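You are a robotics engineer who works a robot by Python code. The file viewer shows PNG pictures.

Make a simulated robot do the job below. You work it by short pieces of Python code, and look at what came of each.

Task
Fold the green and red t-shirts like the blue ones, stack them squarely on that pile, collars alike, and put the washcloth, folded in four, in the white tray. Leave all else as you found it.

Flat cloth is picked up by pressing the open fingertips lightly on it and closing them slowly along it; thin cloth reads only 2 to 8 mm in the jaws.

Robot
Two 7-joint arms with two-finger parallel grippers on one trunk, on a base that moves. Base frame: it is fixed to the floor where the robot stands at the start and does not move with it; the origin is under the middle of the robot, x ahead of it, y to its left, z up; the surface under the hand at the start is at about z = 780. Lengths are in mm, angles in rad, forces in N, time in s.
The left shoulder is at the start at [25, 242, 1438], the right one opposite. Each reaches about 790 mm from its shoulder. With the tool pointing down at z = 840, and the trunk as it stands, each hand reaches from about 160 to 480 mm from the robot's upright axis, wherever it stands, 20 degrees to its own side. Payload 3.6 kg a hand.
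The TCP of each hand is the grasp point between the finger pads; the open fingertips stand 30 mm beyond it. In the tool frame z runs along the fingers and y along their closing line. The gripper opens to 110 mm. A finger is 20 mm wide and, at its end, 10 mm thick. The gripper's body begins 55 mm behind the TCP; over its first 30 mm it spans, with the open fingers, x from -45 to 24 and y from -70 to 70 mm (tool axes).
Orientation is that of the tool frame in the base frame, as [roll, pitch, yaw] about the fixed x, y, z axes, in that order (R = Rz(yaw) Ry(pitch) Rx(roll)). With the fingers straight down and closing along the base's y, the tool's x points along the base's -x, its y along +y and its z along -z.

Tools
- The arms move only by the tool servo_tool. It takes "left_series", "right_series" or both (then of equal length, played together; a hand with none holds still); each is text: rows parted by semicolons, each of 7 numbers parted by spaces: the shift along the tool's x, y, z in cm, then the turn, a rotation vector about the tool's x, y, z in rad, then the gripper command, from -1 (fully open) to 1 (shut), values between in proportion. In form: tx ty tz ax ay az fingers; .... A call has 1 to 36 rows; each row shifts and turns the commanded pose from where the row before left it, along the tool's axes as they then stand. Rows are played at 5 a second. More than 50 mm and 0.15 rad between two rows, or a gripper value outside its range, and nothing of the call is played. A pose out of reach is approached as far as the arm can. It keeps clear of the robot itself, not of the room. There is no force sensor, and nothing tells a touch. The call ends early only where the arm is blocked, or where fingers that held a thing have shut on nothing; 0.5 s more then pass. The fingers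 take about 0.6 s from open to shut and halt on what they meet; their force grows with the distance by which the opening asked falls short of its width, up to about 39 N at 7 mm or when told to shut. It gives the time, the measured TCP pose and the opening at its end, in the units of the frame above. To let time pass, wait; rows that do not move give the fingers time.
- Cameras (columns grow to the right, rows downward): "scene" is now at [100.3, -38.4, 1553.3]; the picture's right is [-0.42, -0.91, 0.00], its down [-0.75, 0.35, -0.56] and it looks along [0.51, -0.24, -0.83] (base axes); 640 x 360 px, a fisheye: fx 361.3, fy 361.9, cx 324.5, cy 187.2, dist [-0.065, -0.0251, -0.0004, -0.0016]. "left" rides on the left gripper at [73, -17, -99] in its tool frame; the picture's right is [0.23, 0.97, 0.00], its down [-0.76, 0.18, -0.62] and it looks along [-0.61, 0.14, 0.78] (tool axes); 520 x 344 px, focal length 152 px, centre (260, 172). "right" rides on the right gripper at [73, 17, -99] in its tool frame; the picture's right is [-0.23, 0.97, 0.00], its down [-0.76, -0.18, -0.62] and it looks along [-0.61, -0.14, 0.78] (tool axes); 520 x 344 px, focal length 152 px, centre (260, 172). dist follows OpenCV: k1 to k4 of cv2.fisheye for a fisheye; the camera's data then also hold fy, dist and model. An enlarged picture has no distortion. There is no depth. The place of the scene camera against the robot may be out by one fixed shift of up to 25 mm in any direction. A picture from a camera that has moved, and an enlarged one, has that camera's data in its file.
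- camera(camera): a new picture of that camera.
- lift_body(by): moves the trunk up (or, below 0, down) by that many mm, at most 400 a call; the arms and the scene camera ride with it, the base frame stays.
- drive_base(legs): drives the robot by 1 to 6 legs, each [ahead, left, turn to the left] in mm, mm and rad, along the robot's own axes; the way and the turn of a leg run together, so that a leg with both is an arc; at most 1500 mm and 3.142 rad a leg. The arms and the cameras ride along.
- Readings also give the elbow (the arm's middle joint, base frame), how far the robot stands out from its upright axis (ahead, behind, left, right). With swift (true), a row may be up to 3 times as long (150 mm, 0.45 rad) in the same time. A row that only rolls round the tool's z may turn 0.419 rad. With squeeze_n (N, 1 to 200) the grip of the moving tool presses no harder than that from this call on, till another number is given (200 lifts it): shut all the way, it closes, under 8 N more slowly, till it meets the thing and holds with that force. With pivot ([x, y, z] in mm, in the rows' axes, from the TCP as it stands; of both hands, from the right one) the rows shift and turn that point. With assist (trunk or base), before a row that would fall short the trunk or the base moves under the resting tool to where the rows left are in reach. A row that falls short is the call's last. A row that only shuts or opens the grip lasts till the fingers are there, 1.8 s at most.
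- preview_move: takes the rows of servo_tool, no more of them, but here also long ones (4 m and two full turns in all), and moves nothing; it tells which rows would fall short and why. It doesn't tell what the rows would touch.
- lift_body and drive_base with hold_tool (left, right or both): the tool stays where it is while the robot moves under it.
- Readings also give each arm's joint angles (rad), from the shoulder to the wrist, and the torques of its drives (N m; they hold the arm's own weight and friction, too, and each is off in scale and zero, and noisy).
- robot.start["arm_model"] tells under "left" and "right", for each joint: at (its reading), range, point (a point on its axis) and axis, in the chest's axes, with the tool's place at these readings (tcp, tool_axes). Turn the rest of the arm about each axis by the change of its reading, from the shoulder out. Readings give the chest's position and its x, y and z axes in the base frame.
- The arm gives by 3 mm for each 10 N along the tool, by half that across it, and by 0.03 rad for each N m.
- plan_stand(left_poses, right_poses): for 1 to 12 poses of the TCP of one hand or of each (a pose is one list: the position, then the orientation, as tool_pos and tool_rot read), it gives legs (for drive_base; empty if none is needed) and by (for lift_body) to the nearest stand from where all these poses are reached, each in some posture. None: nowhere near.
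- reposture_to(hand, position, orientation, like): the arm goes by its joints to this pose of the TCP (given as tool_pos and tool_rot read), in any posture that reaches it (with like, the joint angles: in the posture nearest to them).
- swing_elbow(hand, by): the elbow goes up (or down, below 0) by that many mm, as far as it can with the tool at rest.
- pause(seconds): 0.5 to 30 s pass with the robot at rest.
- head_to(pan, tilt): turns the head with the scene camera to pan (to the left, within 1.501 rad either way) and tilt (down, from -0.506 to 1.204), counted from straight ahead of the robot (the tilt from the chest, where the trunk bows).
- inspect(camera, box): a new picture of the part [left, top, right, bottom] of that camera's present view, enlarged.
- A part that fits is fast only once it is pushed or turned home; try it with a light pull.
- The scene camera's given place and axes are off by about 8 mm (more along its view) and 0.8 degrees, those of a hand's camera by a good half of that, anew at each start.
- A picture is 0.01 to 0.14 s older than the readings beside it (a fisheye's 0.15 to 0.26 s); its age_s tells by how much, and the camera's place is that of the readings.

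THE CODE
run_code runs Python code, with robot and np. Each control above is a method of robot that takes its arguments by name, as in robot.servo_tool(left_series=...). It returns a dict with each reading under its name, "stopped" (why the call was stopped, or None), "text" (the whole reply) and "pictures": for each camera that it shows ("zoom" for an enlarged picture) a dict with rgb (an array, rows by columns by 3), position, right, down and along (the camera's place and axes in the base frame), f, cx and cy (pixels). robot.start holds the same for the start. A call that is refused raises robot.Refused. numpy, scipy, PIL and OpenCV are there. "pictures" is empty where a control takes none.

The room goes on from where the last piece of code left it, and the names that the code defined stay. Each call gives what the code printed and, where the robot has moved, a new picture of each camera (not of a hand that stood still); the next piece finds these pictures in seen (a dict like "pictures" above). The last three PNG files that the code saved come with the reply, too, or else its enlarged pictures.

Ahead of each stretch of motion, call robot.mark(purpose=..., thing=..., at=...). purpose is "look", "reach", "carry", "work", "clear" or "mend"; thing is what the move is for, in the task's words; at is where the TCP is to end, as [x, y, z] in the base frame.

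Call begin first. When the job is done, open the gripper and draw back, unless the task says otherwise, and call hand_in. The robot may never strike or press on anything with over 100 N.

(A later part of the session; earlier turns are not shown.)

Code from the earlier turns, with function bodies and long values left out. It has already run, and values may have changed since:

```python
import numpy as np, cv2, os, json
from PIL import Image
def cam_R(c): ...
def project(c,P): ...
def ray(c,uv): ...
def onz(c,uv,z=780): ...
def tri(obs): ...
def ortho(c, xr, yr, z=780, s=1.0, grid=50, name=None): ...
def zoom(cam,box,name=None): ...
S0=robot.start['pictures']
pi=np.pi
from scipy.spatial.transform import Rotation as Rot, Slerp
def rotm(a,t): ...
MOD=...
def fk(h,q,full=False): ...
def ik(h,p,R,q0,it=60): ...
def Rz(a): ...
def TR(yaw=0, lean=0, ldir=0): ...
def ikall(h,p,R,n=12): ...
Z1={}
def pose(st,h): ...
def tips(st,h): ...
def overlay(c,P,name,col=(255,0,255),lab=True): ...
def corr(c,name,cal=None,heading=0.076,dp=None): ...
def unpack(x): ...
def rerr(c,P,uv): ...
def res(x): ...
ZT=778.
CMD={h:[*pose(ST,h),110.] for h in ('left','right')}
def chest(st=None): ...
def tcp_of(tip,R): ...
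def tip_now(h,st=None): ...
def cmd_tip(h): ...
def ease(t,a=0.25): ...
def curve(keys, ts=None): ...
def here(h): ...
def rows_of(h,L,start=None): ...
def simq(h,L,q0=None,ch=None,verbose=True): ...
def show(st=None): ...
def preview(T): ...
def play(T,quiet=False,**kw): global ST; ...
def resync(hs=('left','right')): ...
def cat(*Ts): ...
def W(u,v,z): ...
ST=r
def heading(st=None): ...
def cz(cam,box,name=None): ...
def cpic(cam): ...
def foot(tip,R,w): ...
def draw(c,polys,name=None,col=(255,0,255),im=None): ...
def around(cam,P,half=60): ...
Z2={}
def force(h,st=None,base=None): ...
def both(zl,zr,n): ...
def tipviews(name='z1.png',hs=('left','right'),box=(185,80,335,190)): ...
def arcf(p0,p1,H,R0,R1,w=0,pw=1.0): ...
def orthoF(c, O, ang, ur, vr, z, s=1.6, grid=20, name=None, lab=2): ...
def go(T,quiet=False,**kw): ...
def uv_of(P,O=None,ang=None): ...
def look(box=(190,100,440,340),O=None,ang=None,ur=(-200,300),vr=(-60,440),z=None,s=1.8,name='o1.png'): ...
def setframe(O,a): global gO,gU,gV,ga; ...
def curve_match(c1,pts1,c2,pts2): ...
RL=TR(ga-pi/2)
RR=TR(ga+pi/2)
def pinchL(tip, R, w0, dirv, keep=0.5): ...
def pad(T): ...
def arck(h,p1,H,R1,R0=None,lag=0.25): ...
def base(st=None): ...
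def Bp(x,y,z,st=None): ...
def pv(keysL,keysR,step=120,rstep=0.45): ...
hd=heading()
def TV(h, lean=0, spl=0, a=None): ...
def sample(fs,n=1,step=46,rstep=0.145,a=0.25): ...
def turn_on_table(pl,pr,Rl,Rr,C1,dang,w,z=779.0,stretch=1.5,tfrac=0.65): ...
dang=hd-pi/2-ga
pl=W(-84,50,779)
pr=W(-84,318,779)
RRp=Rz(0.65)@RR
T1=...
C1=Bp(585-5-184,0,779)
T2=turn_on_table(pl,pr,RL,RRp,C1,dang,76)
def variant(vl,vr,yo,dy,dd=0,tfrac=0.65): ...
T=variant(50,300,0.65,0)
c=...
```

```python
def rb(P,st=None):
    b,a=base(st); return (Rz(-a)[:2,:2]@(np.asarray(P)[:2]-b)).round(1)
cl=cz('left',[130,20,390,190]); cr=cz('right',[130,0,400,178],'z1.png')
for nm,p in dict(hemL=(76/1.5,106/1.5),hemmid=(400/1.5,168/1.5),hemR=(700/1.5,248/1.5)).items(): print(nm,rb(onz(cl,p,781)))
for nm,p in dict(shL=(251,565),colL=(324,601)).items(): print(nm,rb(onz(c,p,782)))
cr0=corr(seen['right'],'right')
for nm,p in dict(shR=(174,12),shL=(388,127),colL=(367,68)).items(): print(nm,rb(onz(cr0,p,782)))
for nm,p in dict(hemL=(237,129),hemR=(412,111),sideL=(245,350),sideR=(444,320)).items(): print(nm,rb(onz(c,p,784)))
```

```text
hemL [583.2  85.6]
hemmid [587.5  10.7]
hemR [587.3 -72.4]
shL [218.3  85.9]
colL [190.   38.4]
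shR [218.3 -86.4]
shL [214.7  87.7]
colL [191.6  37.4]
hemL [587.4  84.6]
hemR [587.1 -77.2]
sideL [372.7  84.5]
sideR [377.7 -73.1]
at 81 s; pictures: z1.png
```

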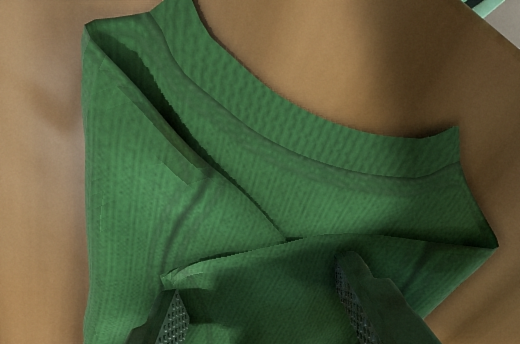

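```python
def lift(by,**kw):
    global ST
    r=robot.lift_body(by=by,**kw); ST=r
    if r['stopped']: print('STOPPED',r['stopped'])
    resync(); print('chest',r['chest position'],r['chest axes'][2]); return r
HL=TV('left',-0.08,0.12); HR=TV('right',-0.08,0.12)
robot.mark(purpose='reach',thing='green t-shirt',at=tcp_of(Bp(570,-50,ZT+35),HR).round().tolist())
fl=curve([here('left'),(cmd_tip('left')+[0,0,38],CMD['left'][1],76),(Bp(545,85,ZT+80),TR(hd-pi*0.62),50),(Bp(562,62,ZT+80),HL,30)],ts=[0,2,11,15])
fr=curve([here('right'),(cmd_tip('right')+[0,0,42],CMD['right'][1],76),(Bp(440,-100,ZT+80),TR(hd+pi*0.45),50),(Bp(562,-50,ZT+80),HR,30)],ts=[0,2,11,15])
T=sample({'left':fl,'right':fr},n=14,a=0.08); print(len(T['left']))
if go(T):
    lift(-45); show()
    ca=around('left',Bp(574,62,ZT),50); cb_=around('right',Bp(574,-50,ZT),50)
    Image.fromarray(np.vstack([draw(ca,foot(Bp(574,62,780),HL,30)),draw(cb_,foot(Bp(574,-50,780),HR,30))])).resize((780,1032),Image.LANCZOS).save('z1.png')
    c=cz('scene',[170,90,430,350],'z2.png')
```

```text
15
left tip [ 804.9 -266.9  858.1] cmd [ 804.9 -266.3  858. ] w 31.8 q [1.054, 0.024, -0.785, 0.869, 1.433, -1.998, -0.342] tq [15.84, -0.54, 2.77, 5.0, 0.06, -0.01, 0.0]
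right tip [ 812.7 -378.4  859.3] cmd [ 813.4 -378.   858. ] w 29.2 q [0.958, -0.23, -0.229, 0.817, 2.559, 2.15, 1.175] tq [10.89, -2.53, -0.13, 6.58, 0.1, 0.08, 0.02]
chest [297.9, -370.9, 1202.9] [0.1328, 0.01, 0.9911]
left tip [ 805.6 -266.6  813.9] cmd [ 805.6 -266.6  813.9] w 31.8 q [1.018, 0.017, -0.684, 0.969, 1.386, -2.103, -0.286] tq [15.24, -1.62, 2.34, 4.78, 0.01, 0.07, 0.01]
right tip [ 812.3 -379.3  814.3] cmd [ 812.3 -379.3  814.3] w 29.2 q [0.918, -0.41, 0.147, 0.937, 2.087, 2.217, 0.942] tq [11.54, -3.97, -2.11, 5.44, 0.21, 0.11, 0.06]
at 86 s; pictures: scene, right, left, z1.png, z2.png
```

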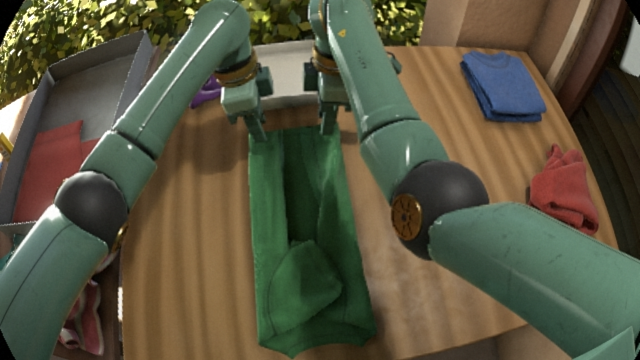

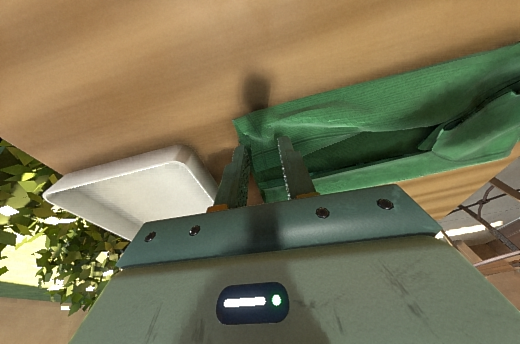

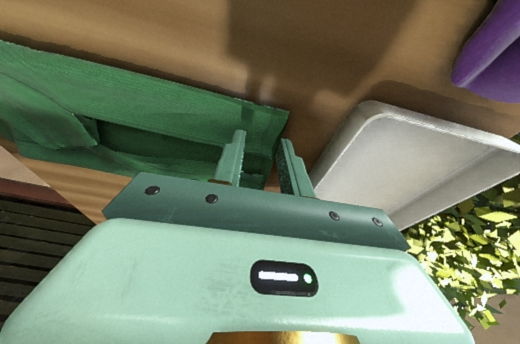

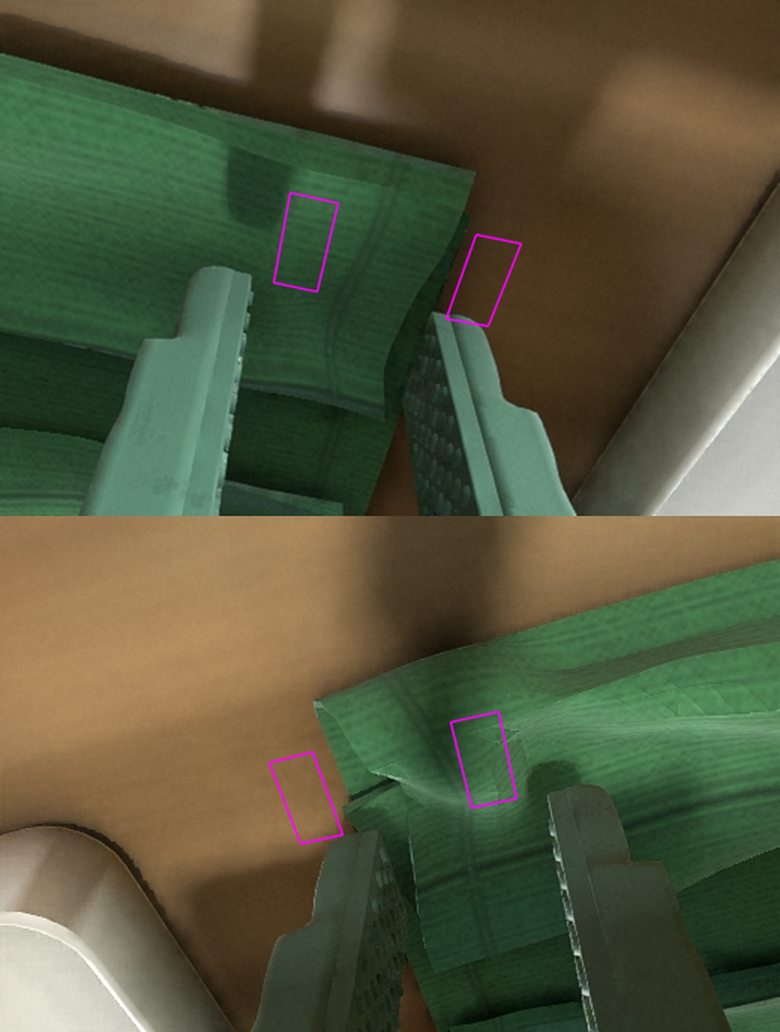

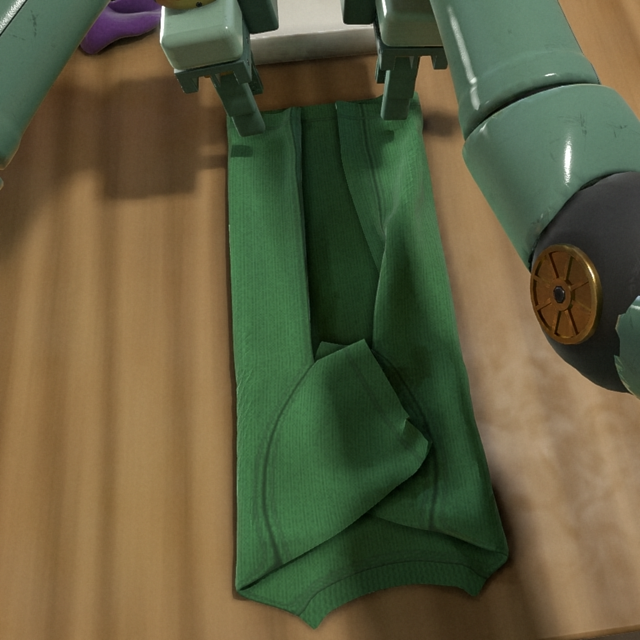

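```python
F3=np.array([np.cos(hd),np.sin(hd),0]); L3=np.array([-np.sin(hd),np.cos(hd),0])
pl=Bp(573.5,62,780.5); pr=Bp(573,-50,780.5)
T=sample({'left':curve([here('left'),(pl+[0,0,15],HL,32),(pl,HL,32)]),'right':curve([here('right'),(pr+[0,0,15],HR,33),(pr,HR,33)])},n=4)
T=cat(T,pad({'left':pinchL(pl,HL,32,-F3,0.42),'right':pinchL(pr,HR,33,-F3,0.42)}))
if go(T):
    tipviews('z1.png',box=(205,90,325,170))
```

```text
left tip [ 805.1 -267.5  781.8] cmd [ 803.8 -266.3  780.5] w 5.9 q [1.004, -0.002, -0.705, 0.871, 1.306, -1.963, -0.4] tq [12.36, -0.06, 1.79, 3.86, 0.04, -0.39, 0.07]
right tip [ 812.9 -377.6  782.5] cmd [ 811.4 -378.1  780.5] w 3.0 q [0.918, -0.346, 0.047, 0.82, 2.307, 2.063, 1.091] tq [9.69, -3.15, -1.15, 4.53, 0.12, 0.17, 0.09]
at 88 s; pictures: scene, right, left, z1.png
```

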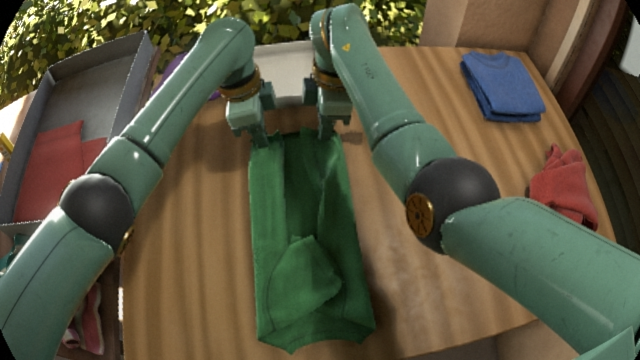

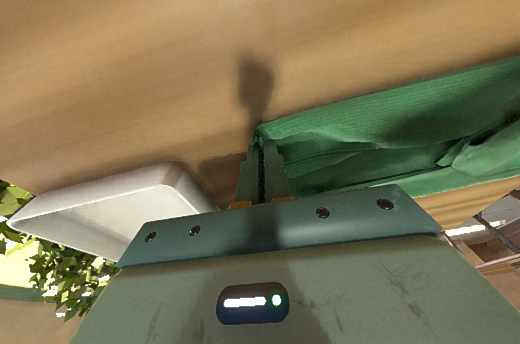

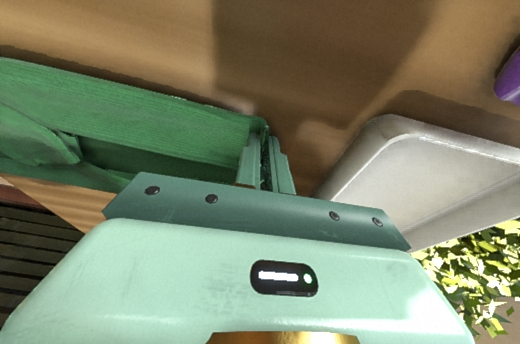

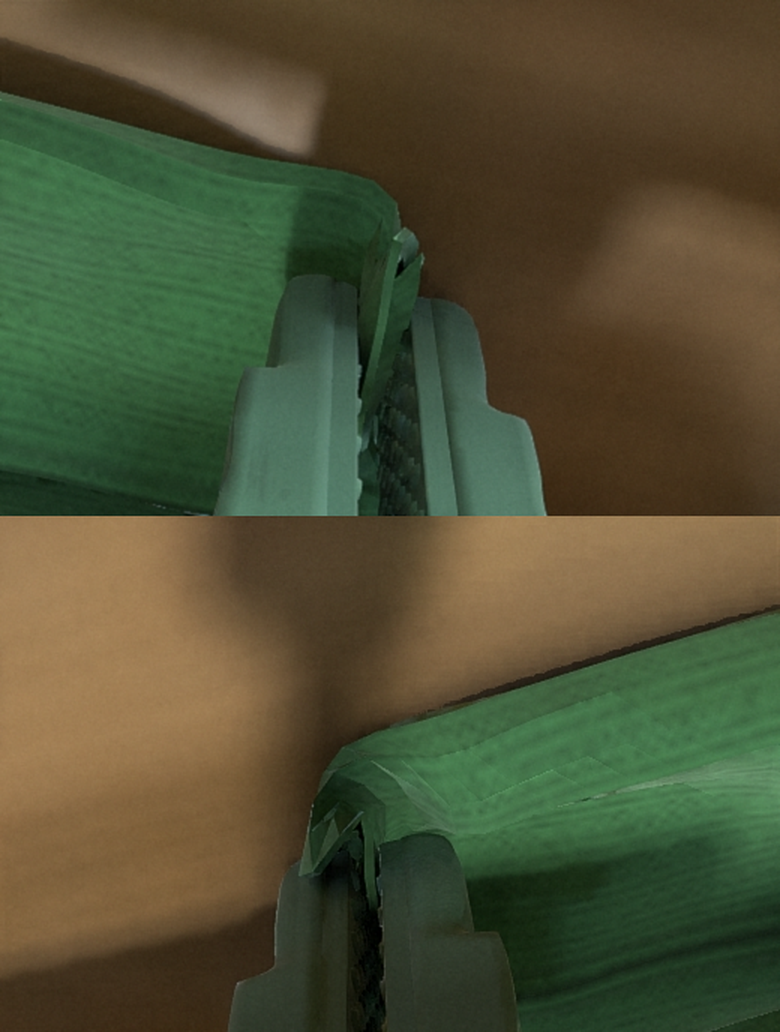

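```python
def half_keys(h,y,pts): return [here(h)]+[(Bp(x,y,ZT+z),TV(h,l,s),0) for x,z,l,s in pts]
for end in [(250,22,0.3,0.25),(250,22,0.2,0.25),(250,22,0.35,0.35)]:
    pts=[(530,55,0,0.12),(420,118,0.2,0.15),(295,85,0.25,0.22),end]
    T=sample({'left':curve(half_keys('left',62,pts)),'right':curve(half_keys('right',-50,pts))},n=14,a=0.15)
    print(end,preview(T)[:400])
pts=[(535,45,0,0.12),(455,100,0.2,0.15)]
T=sample({'left':curve(half_keys('left',62,pts)),'right':curve(half_keys('right',-50,pts))},n=6,a=0.15)
robot.mark(purpose='work',thing='green t-shirt',at=tcp_of(Bp(250,-50,ZT+22),TV('right',0.3,0.25)).round().tolist())
if go(T):
    tipviews('z1.png',box=(160,50,360,200)); c=cz('scene',[170,90,430,350],'z2.png')
```

```text
(250, 22, 0.3, 0.25) left hand would fall short: row 13, 14 (row 13: the arm would meet the robot's body; short by 25.0 mm and 0.017 rad; the last pose is in reach with the trunk moved by 50.0 mm; with assist the robot looks for a place from which the rows are in reach)
right hand would fall short: row 12, 13, 14 (row 12: the arm would meet the robot's body; short by 21.0 mm and 0.017 rad; the last pose is in reach wi
(250, 22, 0.2, 0.25) right hand would fall short: row 13, 14 (row 13: the arm would meet the robot's body; short by 16.0 mm and 0.017 rad; the last pose is in reach with the trunk moved by 50.0 mm; with assist the robot looks for a place from which the rows are in reach)
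(250, 22, 0.35, 0.35) right hand would fall short: row 12, 13, 14 (row 12: the arm would meet the robot's body; short by 21.0 mm and 0.052 rad; the last pose is in reach with the trunk moved by 50.0 mm; with assist the robot looks for a place from which the rows are in reach)
left tip [ 698.7 -274.7  877.6] cmd [ 698.3 -274.3  878. ] w 5.2 q [0.74, 0.284, -0.78, 1.943, 1.527, -2.388, 0.297] tq [11.07, 0.5, 3.78, 4.52, -0.04, -0.11, 0.09]
right tip [ 707.  -385.5  877.7] cmd [ 706.8 -386.   878. ] w 3.0 q [0.55, -0.042, -0.518, 1.902, 2.173, 2.751, 1.007] tq [7.92, -2.75, 2.49, 5.11, 0.06, -0.01, -0.04]
at 90 s; pictures: scene, right, left, z1.png, z2.png
```

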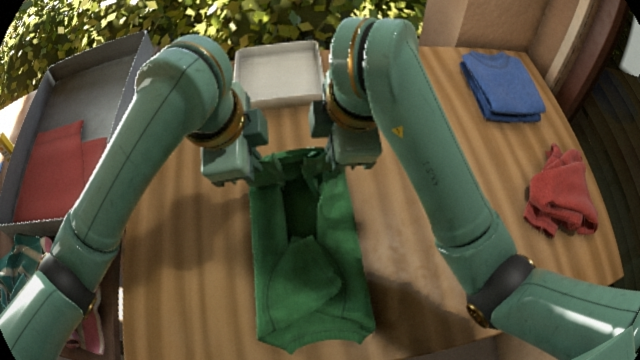

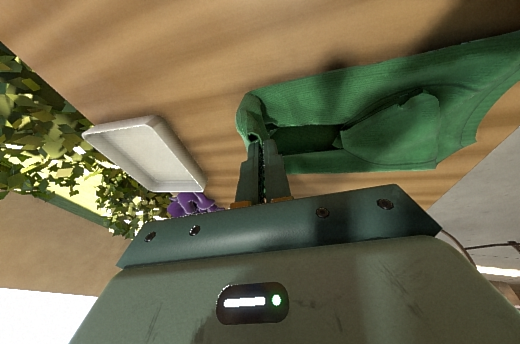

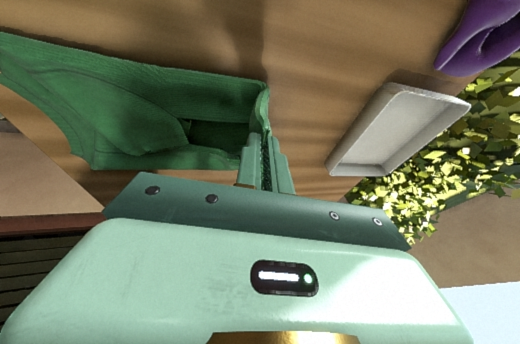

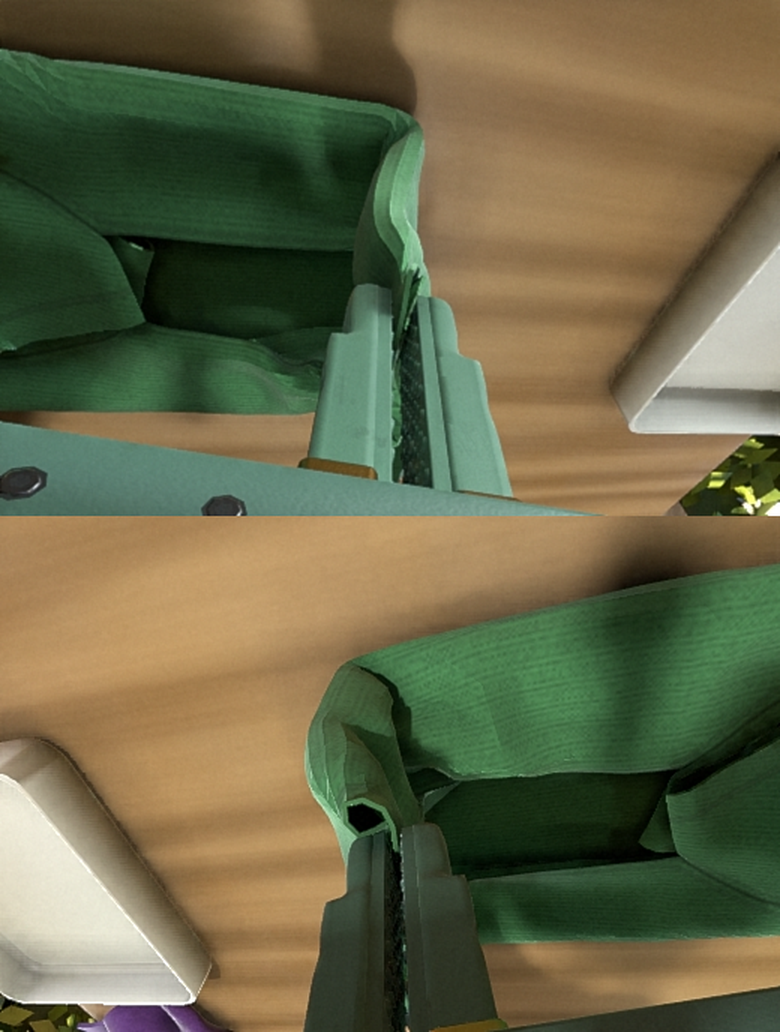

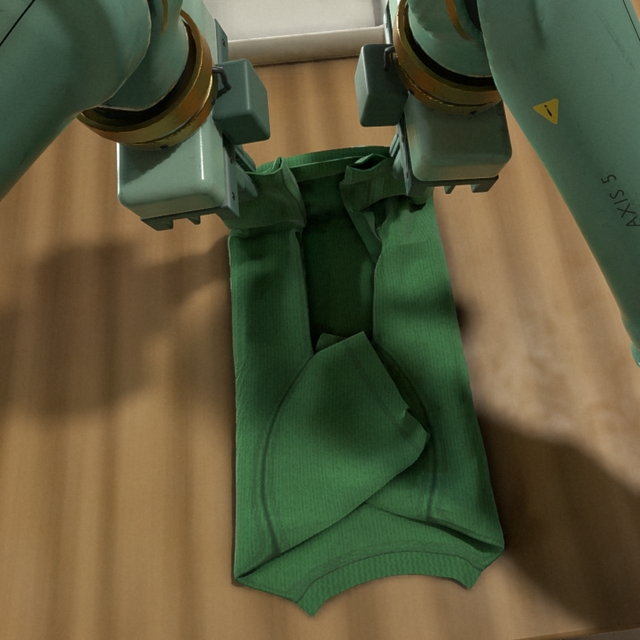

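```python
lift(95,hold_tool='both')
pts=[(385,125,0.28,0.15),(290,92,0.35,0.2),(252,26,0.45,0.2)]
T=sample({'left':curve(half_keys('left',62,pts)),'right':curve(half_keys('right',-53,pts))},n=10,a=0.15)
if go(T):
    tipviews('z1.png',box=(130,20,390,200)); c=cz('scene',[170,100,430,360],'z2.png')
```

```text
chest [286.1, -371.8, 1246.0] [0.0995, 0.0076, 0.995]
NOT PLAYED: left hand would fall short: row 8, 9, 10 (row 8: the arm would meet the robot's body; short by 20.0 mm and 0.017 rad; the last pose is in reach with the trunk moved by 50.0 mm; with assist the robot looks for a place from which the rows are in reach)
right hand would fall short: row 7, 8, 9, 10 (row 7: the arm would meet the robot's body; short by 18.0 mm and 0.017 rad; the last pose is in reach with the trunk moved by 50.0 mm; with assist the robot looks for a place from which the rows are in reach)
at 91 s; pictures: scene
```

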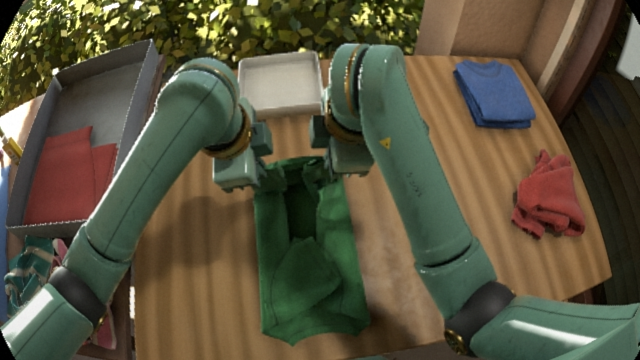

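```python
print(ST['text']); print(rb(cmd_tip('left')),cmd_tip('left')[2],rb(cmd_tip('right')),cmd_tip('right')[2])
for pts in ([(385,120,0.22,0.15),(295,85,0.15,0.22),(252,26,0.22,0.25)],[(385,115,0.22,0.15),(295,75,0.1,0.25),(250,26,0.1,0.25)],[(385,115,0.22,0.15),(295,75,0.2,0.25),(252,26,0.3,0.3)]):
    T=sample({'left':curve(half_keys('left',62,pts)),'right':curve(half_keys('right',-53,pts))},n=10,a=0.15)
    print(pts,preview(T)[:300])
```

```text
time: 91.4
left_tool_pos: [691.8, -270.4, 905.6]
left_tool_rot: [2.942, 0.148, 1.616]
left_width: 5.2
left_joint angles: [0.632, 0.255, -0.761, 1.829, 1.314, -2.203, 0.073]
left_joint torques: [11.41, 0.03, 3.69, 5.06, -0.03, -0.06, 0.07]
left_elbow: [456.0, -56.9, 990.0]
right_tool_pos: [701.2, -390.2, 906.7]
right_tool_rot: [-2.939, 0.147, -1.468]
right_width: 3.0
right_joint angles: [0.412, -0.15, -0.401, 1.794, 2.251, 2.435, 1.068]
right_joint torques: [7.32, -3.19, -0.35, 6.01, 0.0, -0.05, 0.06]
right_elbow: [439.2, -544.0, 959.8]
right hand out of reach, approached as far as the arm can: row 1
trunk travel left (down, up): [-359.0, 404.0]
robot x, y, heading: [249.3, -370.4, 0.076]
stands out: [500.0, 320.0, 370.0, 300.0]
chest position: [286.1, -371.8, 1246.0]
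chest axes: [[0.9922, 0.0749, -0.0998], [-0.0753, 0.9972, 0.0], [0.0995, 0.0076, 0.995]]
head pan, tilt: [-0.122, 1.051]
[454.6  61.9] 876.5170271282925 [455.  -49.3] 877.6304884079699
[(385, 120, 0.22, 0.15), (295, 85, 0.15, 0.22), (252, 26, 0.22, 0.25)] every row is in reach
[(385, 115, 0.22, 0.15), (295, 75, 0.1, 0.25), (250, 26, 0.1, 0.25)] every row is in reach
[(385, 115, 0.22, 0.15), (295, 75, 0.2, 0.25), (252, 26, 0.3, 0.3)] every row is in reach
at 91 s; pictures: scene
```

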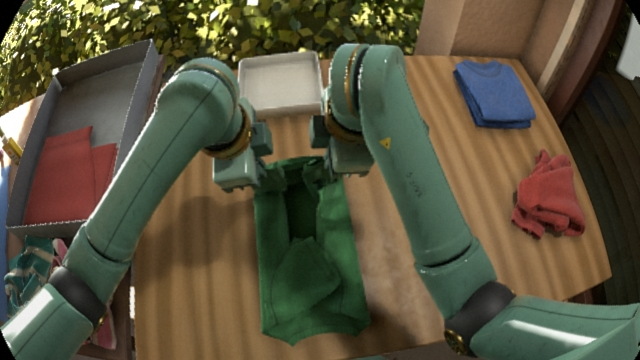

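```python
pts=[(385,120,0.22,0.15),(295,82,0.18,0.22),(252,26,0.25,0.25)]
T=sample({'left':curve(half_keys('left',62,pts)),'right':curve(half_keys('right',-53,pts))},n=10,a=0.15)
if go(T):
    tipviews('z1.png',box=(130,20,390,200)); c=cz('scene',[170,100,430,360],'z2.png')
```

```text
left tip [ 495.8 -289.5  804.9] cmd [ 495.9 -289.6  804. ] w 5.5 q [0.119, 0.532, -1.019, 2.302, 0.747, -1.82, 0.112] tq [3.06, 1.53, 1.45, 5.47, -0.17, 0.09, -0.02]
right tip [ 505.7 -405.5  804.8] cmd [ 504.6 -404.3  804. ] w 3.0 q [-0.311, 0.051, -0.571, 2.271, 2.456, 1.89, 1.438] tq [1.13, -2.43, -1.29, 6.77, -0.11, -0.14, -0.01]
at 95 s; pictures: scene, right, left, z1.png, z2.png
```

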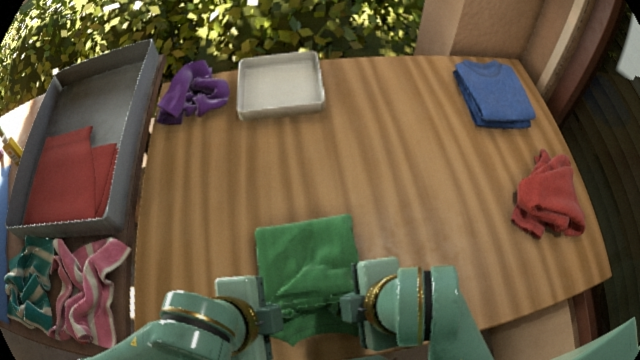

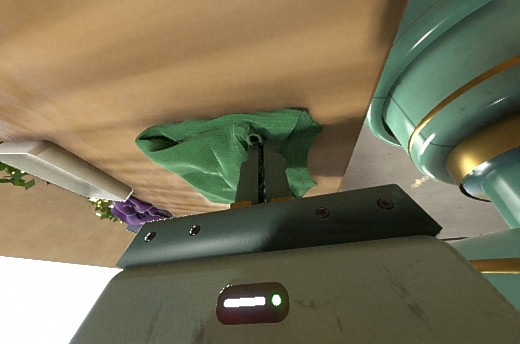

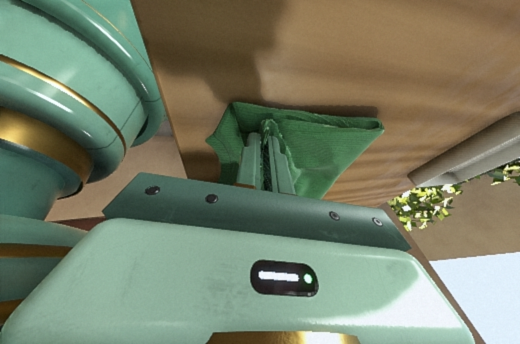

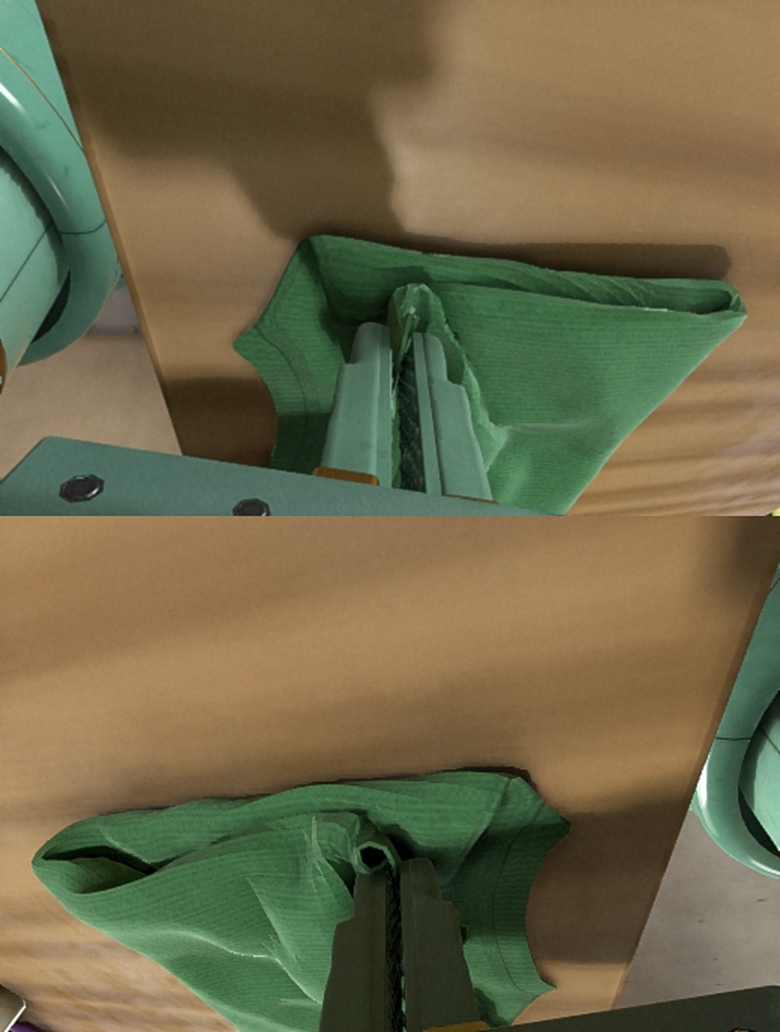

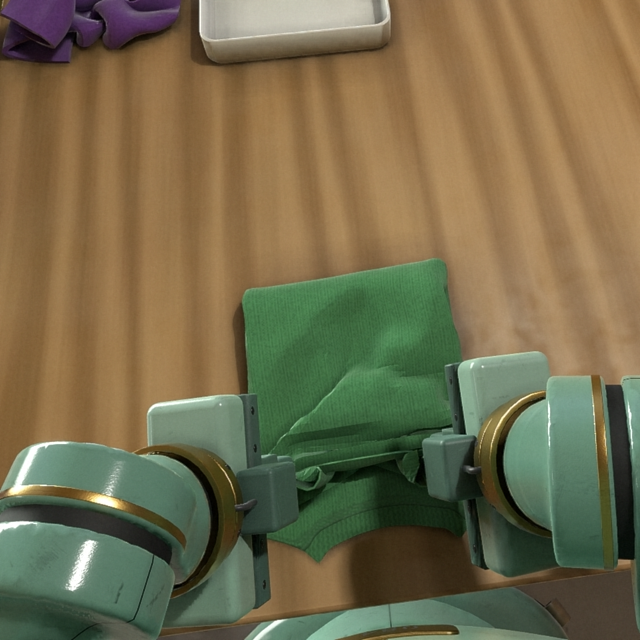

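```python
cl=cz('left',[130,20,390,200]); cr=cz('right',[130,20,390,200])
for nm,obs in [('foldL',[(cl,(745/1.5,312/1.5)),(c,(244,292))]),('foldR',[(cr,(33/1.5,(862-516)/1.5)),(c,(441,259))])]:
    P,e=tri(obs); print(nm,rb(P),(P[2]-ZT).round(),np.round(e,1))
for nm,cc,p in [('shL',cl,(312/1.5,237/1.5)),('colL',cl,(235/1.5,345/1.5)),('shR',cr,(520/1.5,(778-516)/1.5)),('colR',cr,(570/1.5,(822-516)/1.5)),('colL s',c,(319,563))]: print(nm,rb(onz(cc,p,783)))
orthoF(c,base()[0],hd,(150,450),(-150,150),ZT+12,s=2.6,name='o1.png')
```

```text
foldL [392.   83.6] 21.0 [0.1 0.1]
foldR [397.7 -72.4] 27.0 [0.2 0.2]
shL [225.7  89.3]
colL [201.1  45.7]
shR [214.5 -76.3]
colR [199.3 -59.5]
colL s [195.4  42.2]
at 95 s; pictures: o1.png
```

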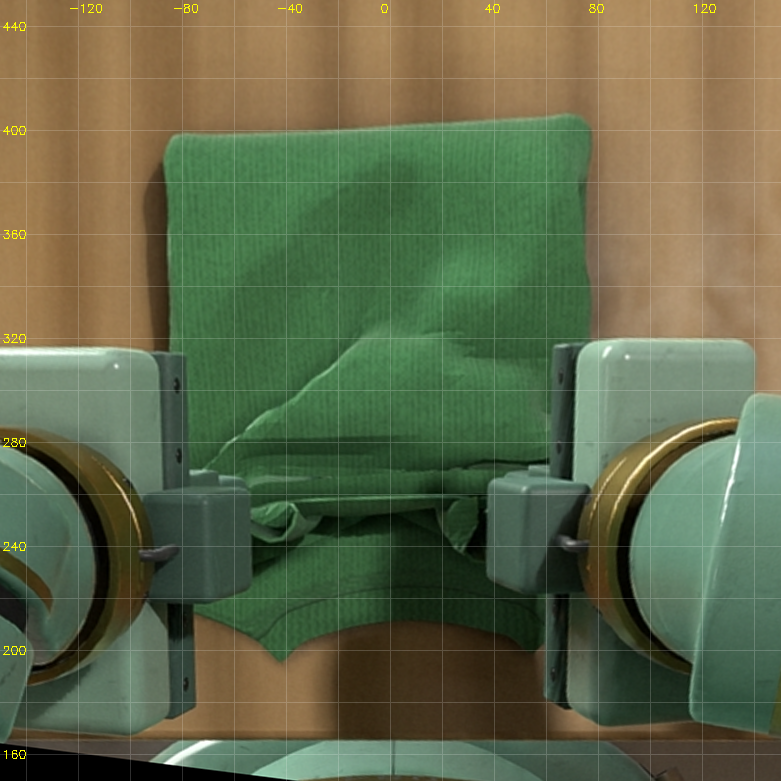

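```python
def K(h,x,y,z,l,s,w): return (Bp(x,y,ZT+z),TV(h,l,s),w)
def relkeys(h,y,y2): return [here(h),K(h,238,y,21,0.2,0.25,0),K(h,233,y,20,0.15,0.25,16),K(h,210,y,18,0.0,0.25,16),K(h,222,y,55,0.0,0.25,20),K(h,310,y2,70,0,0.2,36),K(h,376,y2,55,0,0.12,44)]
ts=[0,2,4,6.5,8.5,11,14]
T=sample({'left':curve(relkeys('left',62,60),ts=ts),'right':curve(relkeys('right',-54,-52),ts=ts)},n=14,a=0)
robot.mark(purpose='reach',thing='green t-shirt',at=tcp_of(*K('right',376,-52,55,0,0.12,44)[:2]).round().tolist())
if go(T):
    tipviews('z1.png',box=(130,20,390,200)); c=cz('scene',[220,170,400,360],'z2.png')
```

```text
left tip [ 619.4 -281.9  834.2] cmd [ 619.6 -282.3  833. ] w 43.7 q [0.552, 0.302, -0.857, 1.878, 1.475, -2.29, 0.255] tq [8.9, 0.06, 3.34, 5.16, -0.04, 0.09, 0.03]
right tip [ 629.5 -394.5  833.6] cmd [ 628.  -393.9  833. ] w 44.0 q [0.354, 0.026, -0.583, 1.847, 2.388, 2.573, 1.215] tq [6.31, -3.58, 1.61, 6.23, 0.03, -0.03, 0.09]
at 98 s; pictures: scene, right, left, z1.png, z2.png
```

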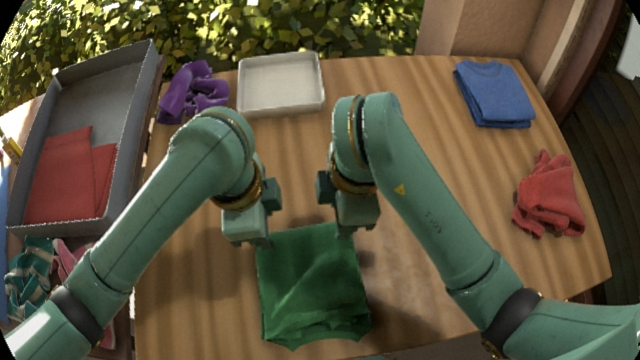

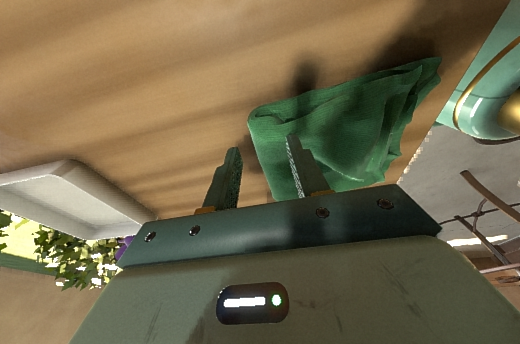

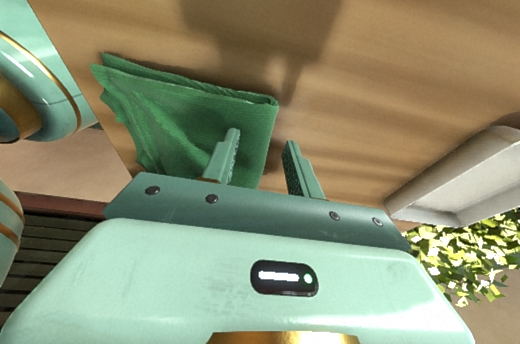

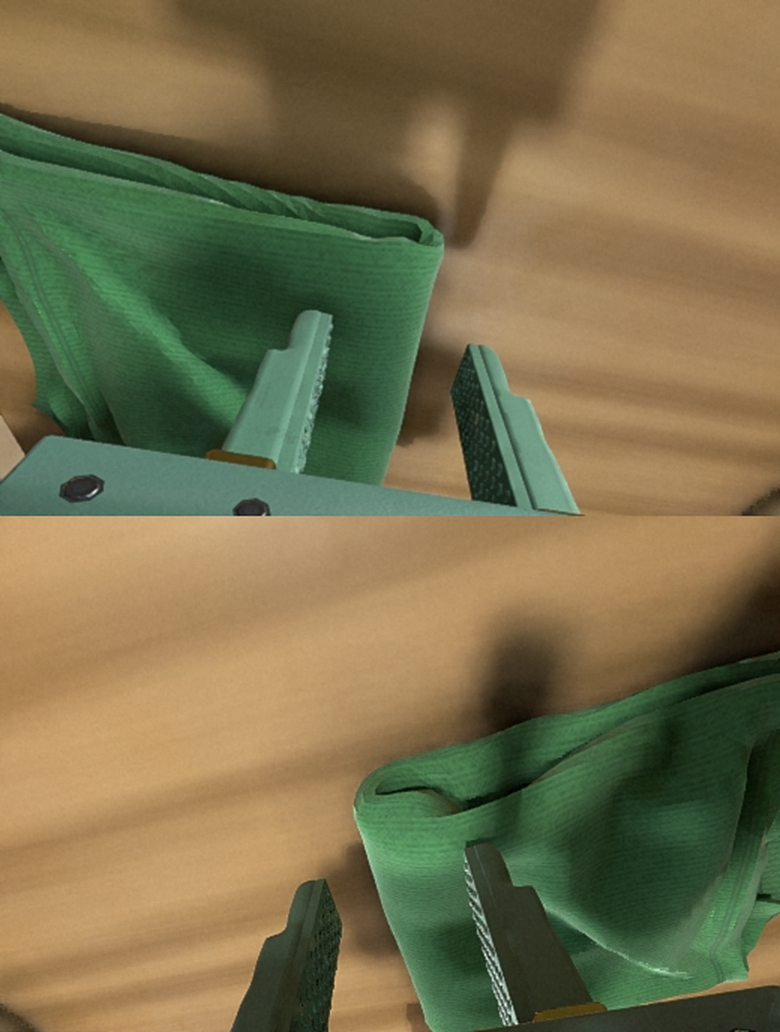

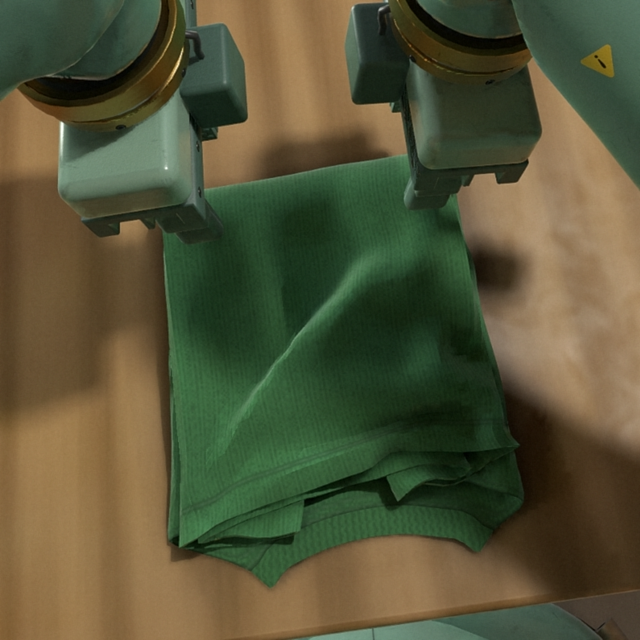

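```python
cl=cz('left',[130,20,390,200]); cr=cz('right',[130,20,390,200])
orthoF(c,base()[0],hd,(150,450),(-150,150),ZT+12,s=2.0,name='o1.png')
for nm,cc,p in [('foldL',cl,(443/1.5,240/1.5)),('foldR',cr,(354/1.5,(805-516)/1.5))]: print(nm,[rb(onz(cc,p,ZT+h)) for h in (8,14,20)])
cb=corr(Z1['blue_r'],'right'); b2=Z2['blue']
BP={}
for k,(a,b) in dict(nl=((316,84),(195,484)),nr=((65,130),(497,455)),fr=((175,312),(384,221)),fl=((398,275),(77,248)),cr=((245,325),(289,199)),cl=((365,303),(126,219)),nl_low=((335,56),(160,519)),nr_low=((85,98),(463,498))).items():
    P,e=tri([(cb,a),(b2,b)]); BP[k]=P; print(k,P.round(0),np.round(e,1))
print('table far right',onz(b2,(431,175),ZT).round(), onz(b2,(640,480),ZT).round(), onz(b2,(10,212),ZT).round())
w1=cz('scene',[480,150,640,330],'z1.png')
im=ortho(corr(S0['scene'],'scene',heading=0),(-200,900),(-1400,-400),z=0,s=0.8,grid=100,name='o2.png')
```

```text
foldL [array([388.9,  82.8]), array([387.9,  85. ]), array([386.8,  87.3])]
foldR [array([390.8, -61.1]), array([389.8, -63.9]), array([388.8, -66.7])]
nl [ 849. -715.  815.] [1.9 1.9]
nr [ 860. -869.  811.] [1. 1.]
fr [1002. -853.  833.] [0.2 0.2]
fl [1017. -704.  809.] [1.2 1.2]
cr [1030. -815.  826.] [0.2 0.2]
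cl [1027. -729.  820.] [0.3 0.3]
nl_low [ 846. -707.  792.] [1.6 1.6]
nr_low [ 856. -866.  785.] [1. 1.]
table far right [1104. -948.  778.] [ 868. -968.  778.] [1086. -692.  778.]
at 98 s; pictures: o1.png, z1.png, o2.png
```

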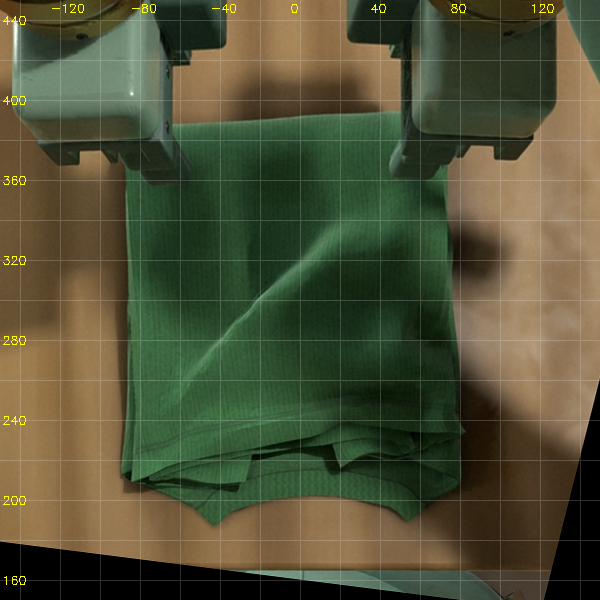

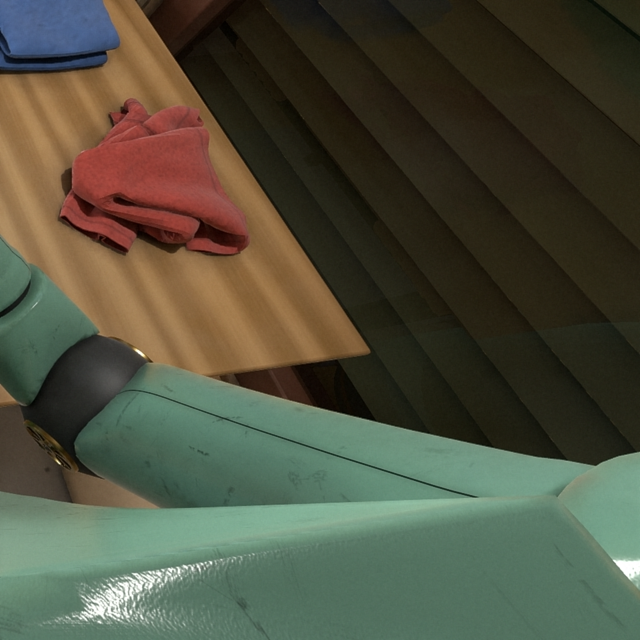

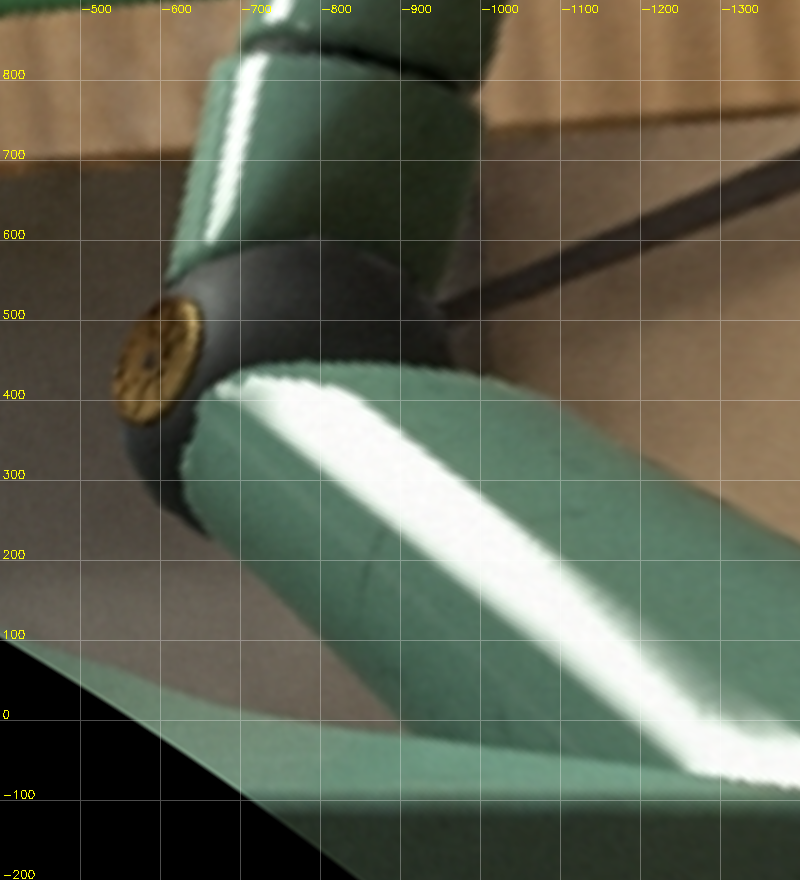

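```python
c0=corr(S0['right'],'right')
print('wall foot',[onz(c0,p,0).round() for p in [(90,2),(125,52),(158,100)]])
PA=0.078; PU=np.array([np.cos(PA),np.sin(PA),0]); PL=np.array([-np.sin(PA),np.cos(PA),0]); PO=np.array([852.,-790,0]); PZ=814.
def PP(s,y,h): return PO+s*PU+y*PL+[0,0,PZ+h]
def chest_at(b,a,cz_=1246):
    off=np.interp(cz_,[1150,1203,1246,1438],[63,48.5,36.5,5.8]); pit=np.interp(cz_,[1150,1203,1246,1438],[0.175,0.133,0.0998,0.0149])
    return np.r_[np.array(b)+Rz(a)[:2,:2]@[off,0],cz_],Rz(a)@rotm([0,1,0],pit)
def lay_keys(h,y): return [(PP(s,y,hh),TV(h,l,0.12,PA),0) for s,hh,l in [(150,215,0.75),(165,180,0.8),(125,140,0.8),(60,85,0.8),(20,18,0.8)]]
def stretch(h,L,ch):
    cp,cR=ch; out=[]
    for tip,R,w in L:
        wr=cR.T@(tip-220*R[:,2]-cp); out.append(np.linalg.norm(wr-MOD[h]['pt'][1]))
    return max(out)
for b,a in [((300,-640),0.078),((300,-640),-0.15),((300,-640),-0.3),((300,-660),-0.15),((300,-600),-0.3),((280,-650),-0.25),((305,-670),0.078)]:
    ch=chest_at(b,a); o=[]
    for h,y in (('left',57),('right',-57)):
        L=lay_keys(h,y); q=np.array(ST[h+'_joint angles']); els=[]
        for k in L:
            q,ep,er=ik(h,ch[1].T@(tcp_of(k[0],k[1])-ch[0]),ch[1].T@k[1],q,100); els.append(ch[0]+ch[1]@fk(h,q,True)[2][3])
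        o.append((round(stretch(h,L,ch)),round(min(e[1] for e in els)),round(min(e[2] for e in els))))
    print(b,a,o,'r shoulder y',(ch[0]+ch[1]@MOD['right']['pt'][1])[1].round())
def p6(k): return tcp_of(k[0],k[1]).tolist()+Rot.from_matrix(k[1]).as_euler('xyz').tolist()
print(robot.plan_stand(left_poses=[p6(k) for k in lay_keys('left',57)],right_poses=[p6(k) for k in lay_keys('right',-57)])['text'])
```

```text
wall foot [array([   -9., -1054.,     0.]), array([  200., -1033.,     0.]), array([  474., -1010.,     0.])]
(300, -640) 0.078 [(612, -505, 1124), (502, -867, 943)] r shoulder y -877.0
(300, -640) -0.15 [(558, -487, 1008), (557, -866, 972)] r shoulder y -887.0
(300, -640) -0.3 [(522, -476, 996), (593, -913, 965)] r shoulder y -887.0
(300, -660) -0.15 [(548, -489, 1002), (557, -876, 969)] r shoulder y -907.0
(300, -600) -0.3 [(544, -470, 1007), (593, -885, 965)] r shoulder y -847.0
(280, -650) -0.25 [(546, -489, 1002), (601, -916, 969)] r shoulder y -898.0
(305, -670) 0.078 [(592, -531, 1022), (498, -884, 953)] r shoulder y -907.0
legs: [[75.0, -300.0, 0.0], [0.0, 0.0, -0.262]]
by: -100.0
at 98 s; pictures: scene
```

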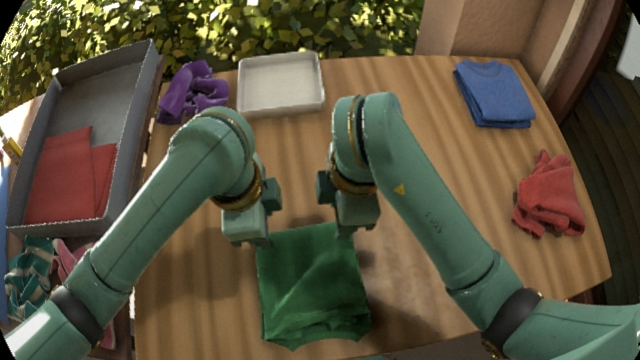

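```python
HL=TV('left',-0.13,0.12); HR=TV('right',-0.13,0.12)
pl=Bp(372,61,783.3); pr=Bp(373.5,-47,783.8)
robot.mark(purpose='reach',thing='green t-shirt',at=tcp_of(pr,HR).round().tolist())
T=sample({'left':curve([here('left'),(pl+[0,0,28],HL,43),(pl,HL,43)]),'right':curve([here('right'),(pr+[0,0,28],HR,43),(pr,HR,43)])},n=5)
T=cat(T,pad({'left':pinchL(pl,HL,43,-F3,0.33),'right':pinchL(pr,HR,43,-F3,0.33)}))
if go(T):
    robot.mark(purpose='carry',thing='green t-shirt',at=tcp_of(PP(20,-54,18),TV('right',0.8,0.12,PA)).round().tolist())
    T=sample({'left':curve([here('left'),K('left',352,61,45,0,0.12,0)]),'right':curve([here('right'),K('right',353,-47,45,0,0.12,0)])},n=3)
    go(T)
    tipviews('z1.png',box=(160,50,360,180)); c=cz('scene',[220,170,400,360],'z2.png')
```

```text
left tip [ 603.6 -283.8  786.8] cmd [ 602.1 -282.6  783.3] w 8.9 q [0.504, 0.274, -0.853, 1.719, 1.436, -2.185, 0.12] tq [5.31, 1.28, 1.59, 2.82, 0.04, -0.17, 0.02]
right tip [ 614.  -390.   786.9] cmd [ 611.7 -390.2  783.8] w 8.5 q [0.309, -0.038, -0.524, 1.677, 2.443, 2.463, 1.218] tq [3.81, -0.71, 0.02, 2.74, 0.07, 0.24, -0.04]
left tip [ 595.6 -283.   823. ] cmd [ 595.7 -283.1  823. ] w 8.1 q [0.485, 0.321, -0.874, 1.939, 1.419, -2.276, 0.271] tq [8.81, -0.71, 3.13, 4.77, 0.07, -0.1, 0.03]
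right tip [ 606.3 -391.4  823.6] cmd [ 604.8 -390.7  823. ] w 8.1 q [0.279, 0.021, -0.604, 1.895, 2.354, 2.548, 1.241] tq [6.17, -3.96, 1.36, 5.06, 0.16, 0.01, 0.0]
at 103 s; pictures: scene, right, left, z1.png, z2.png
```

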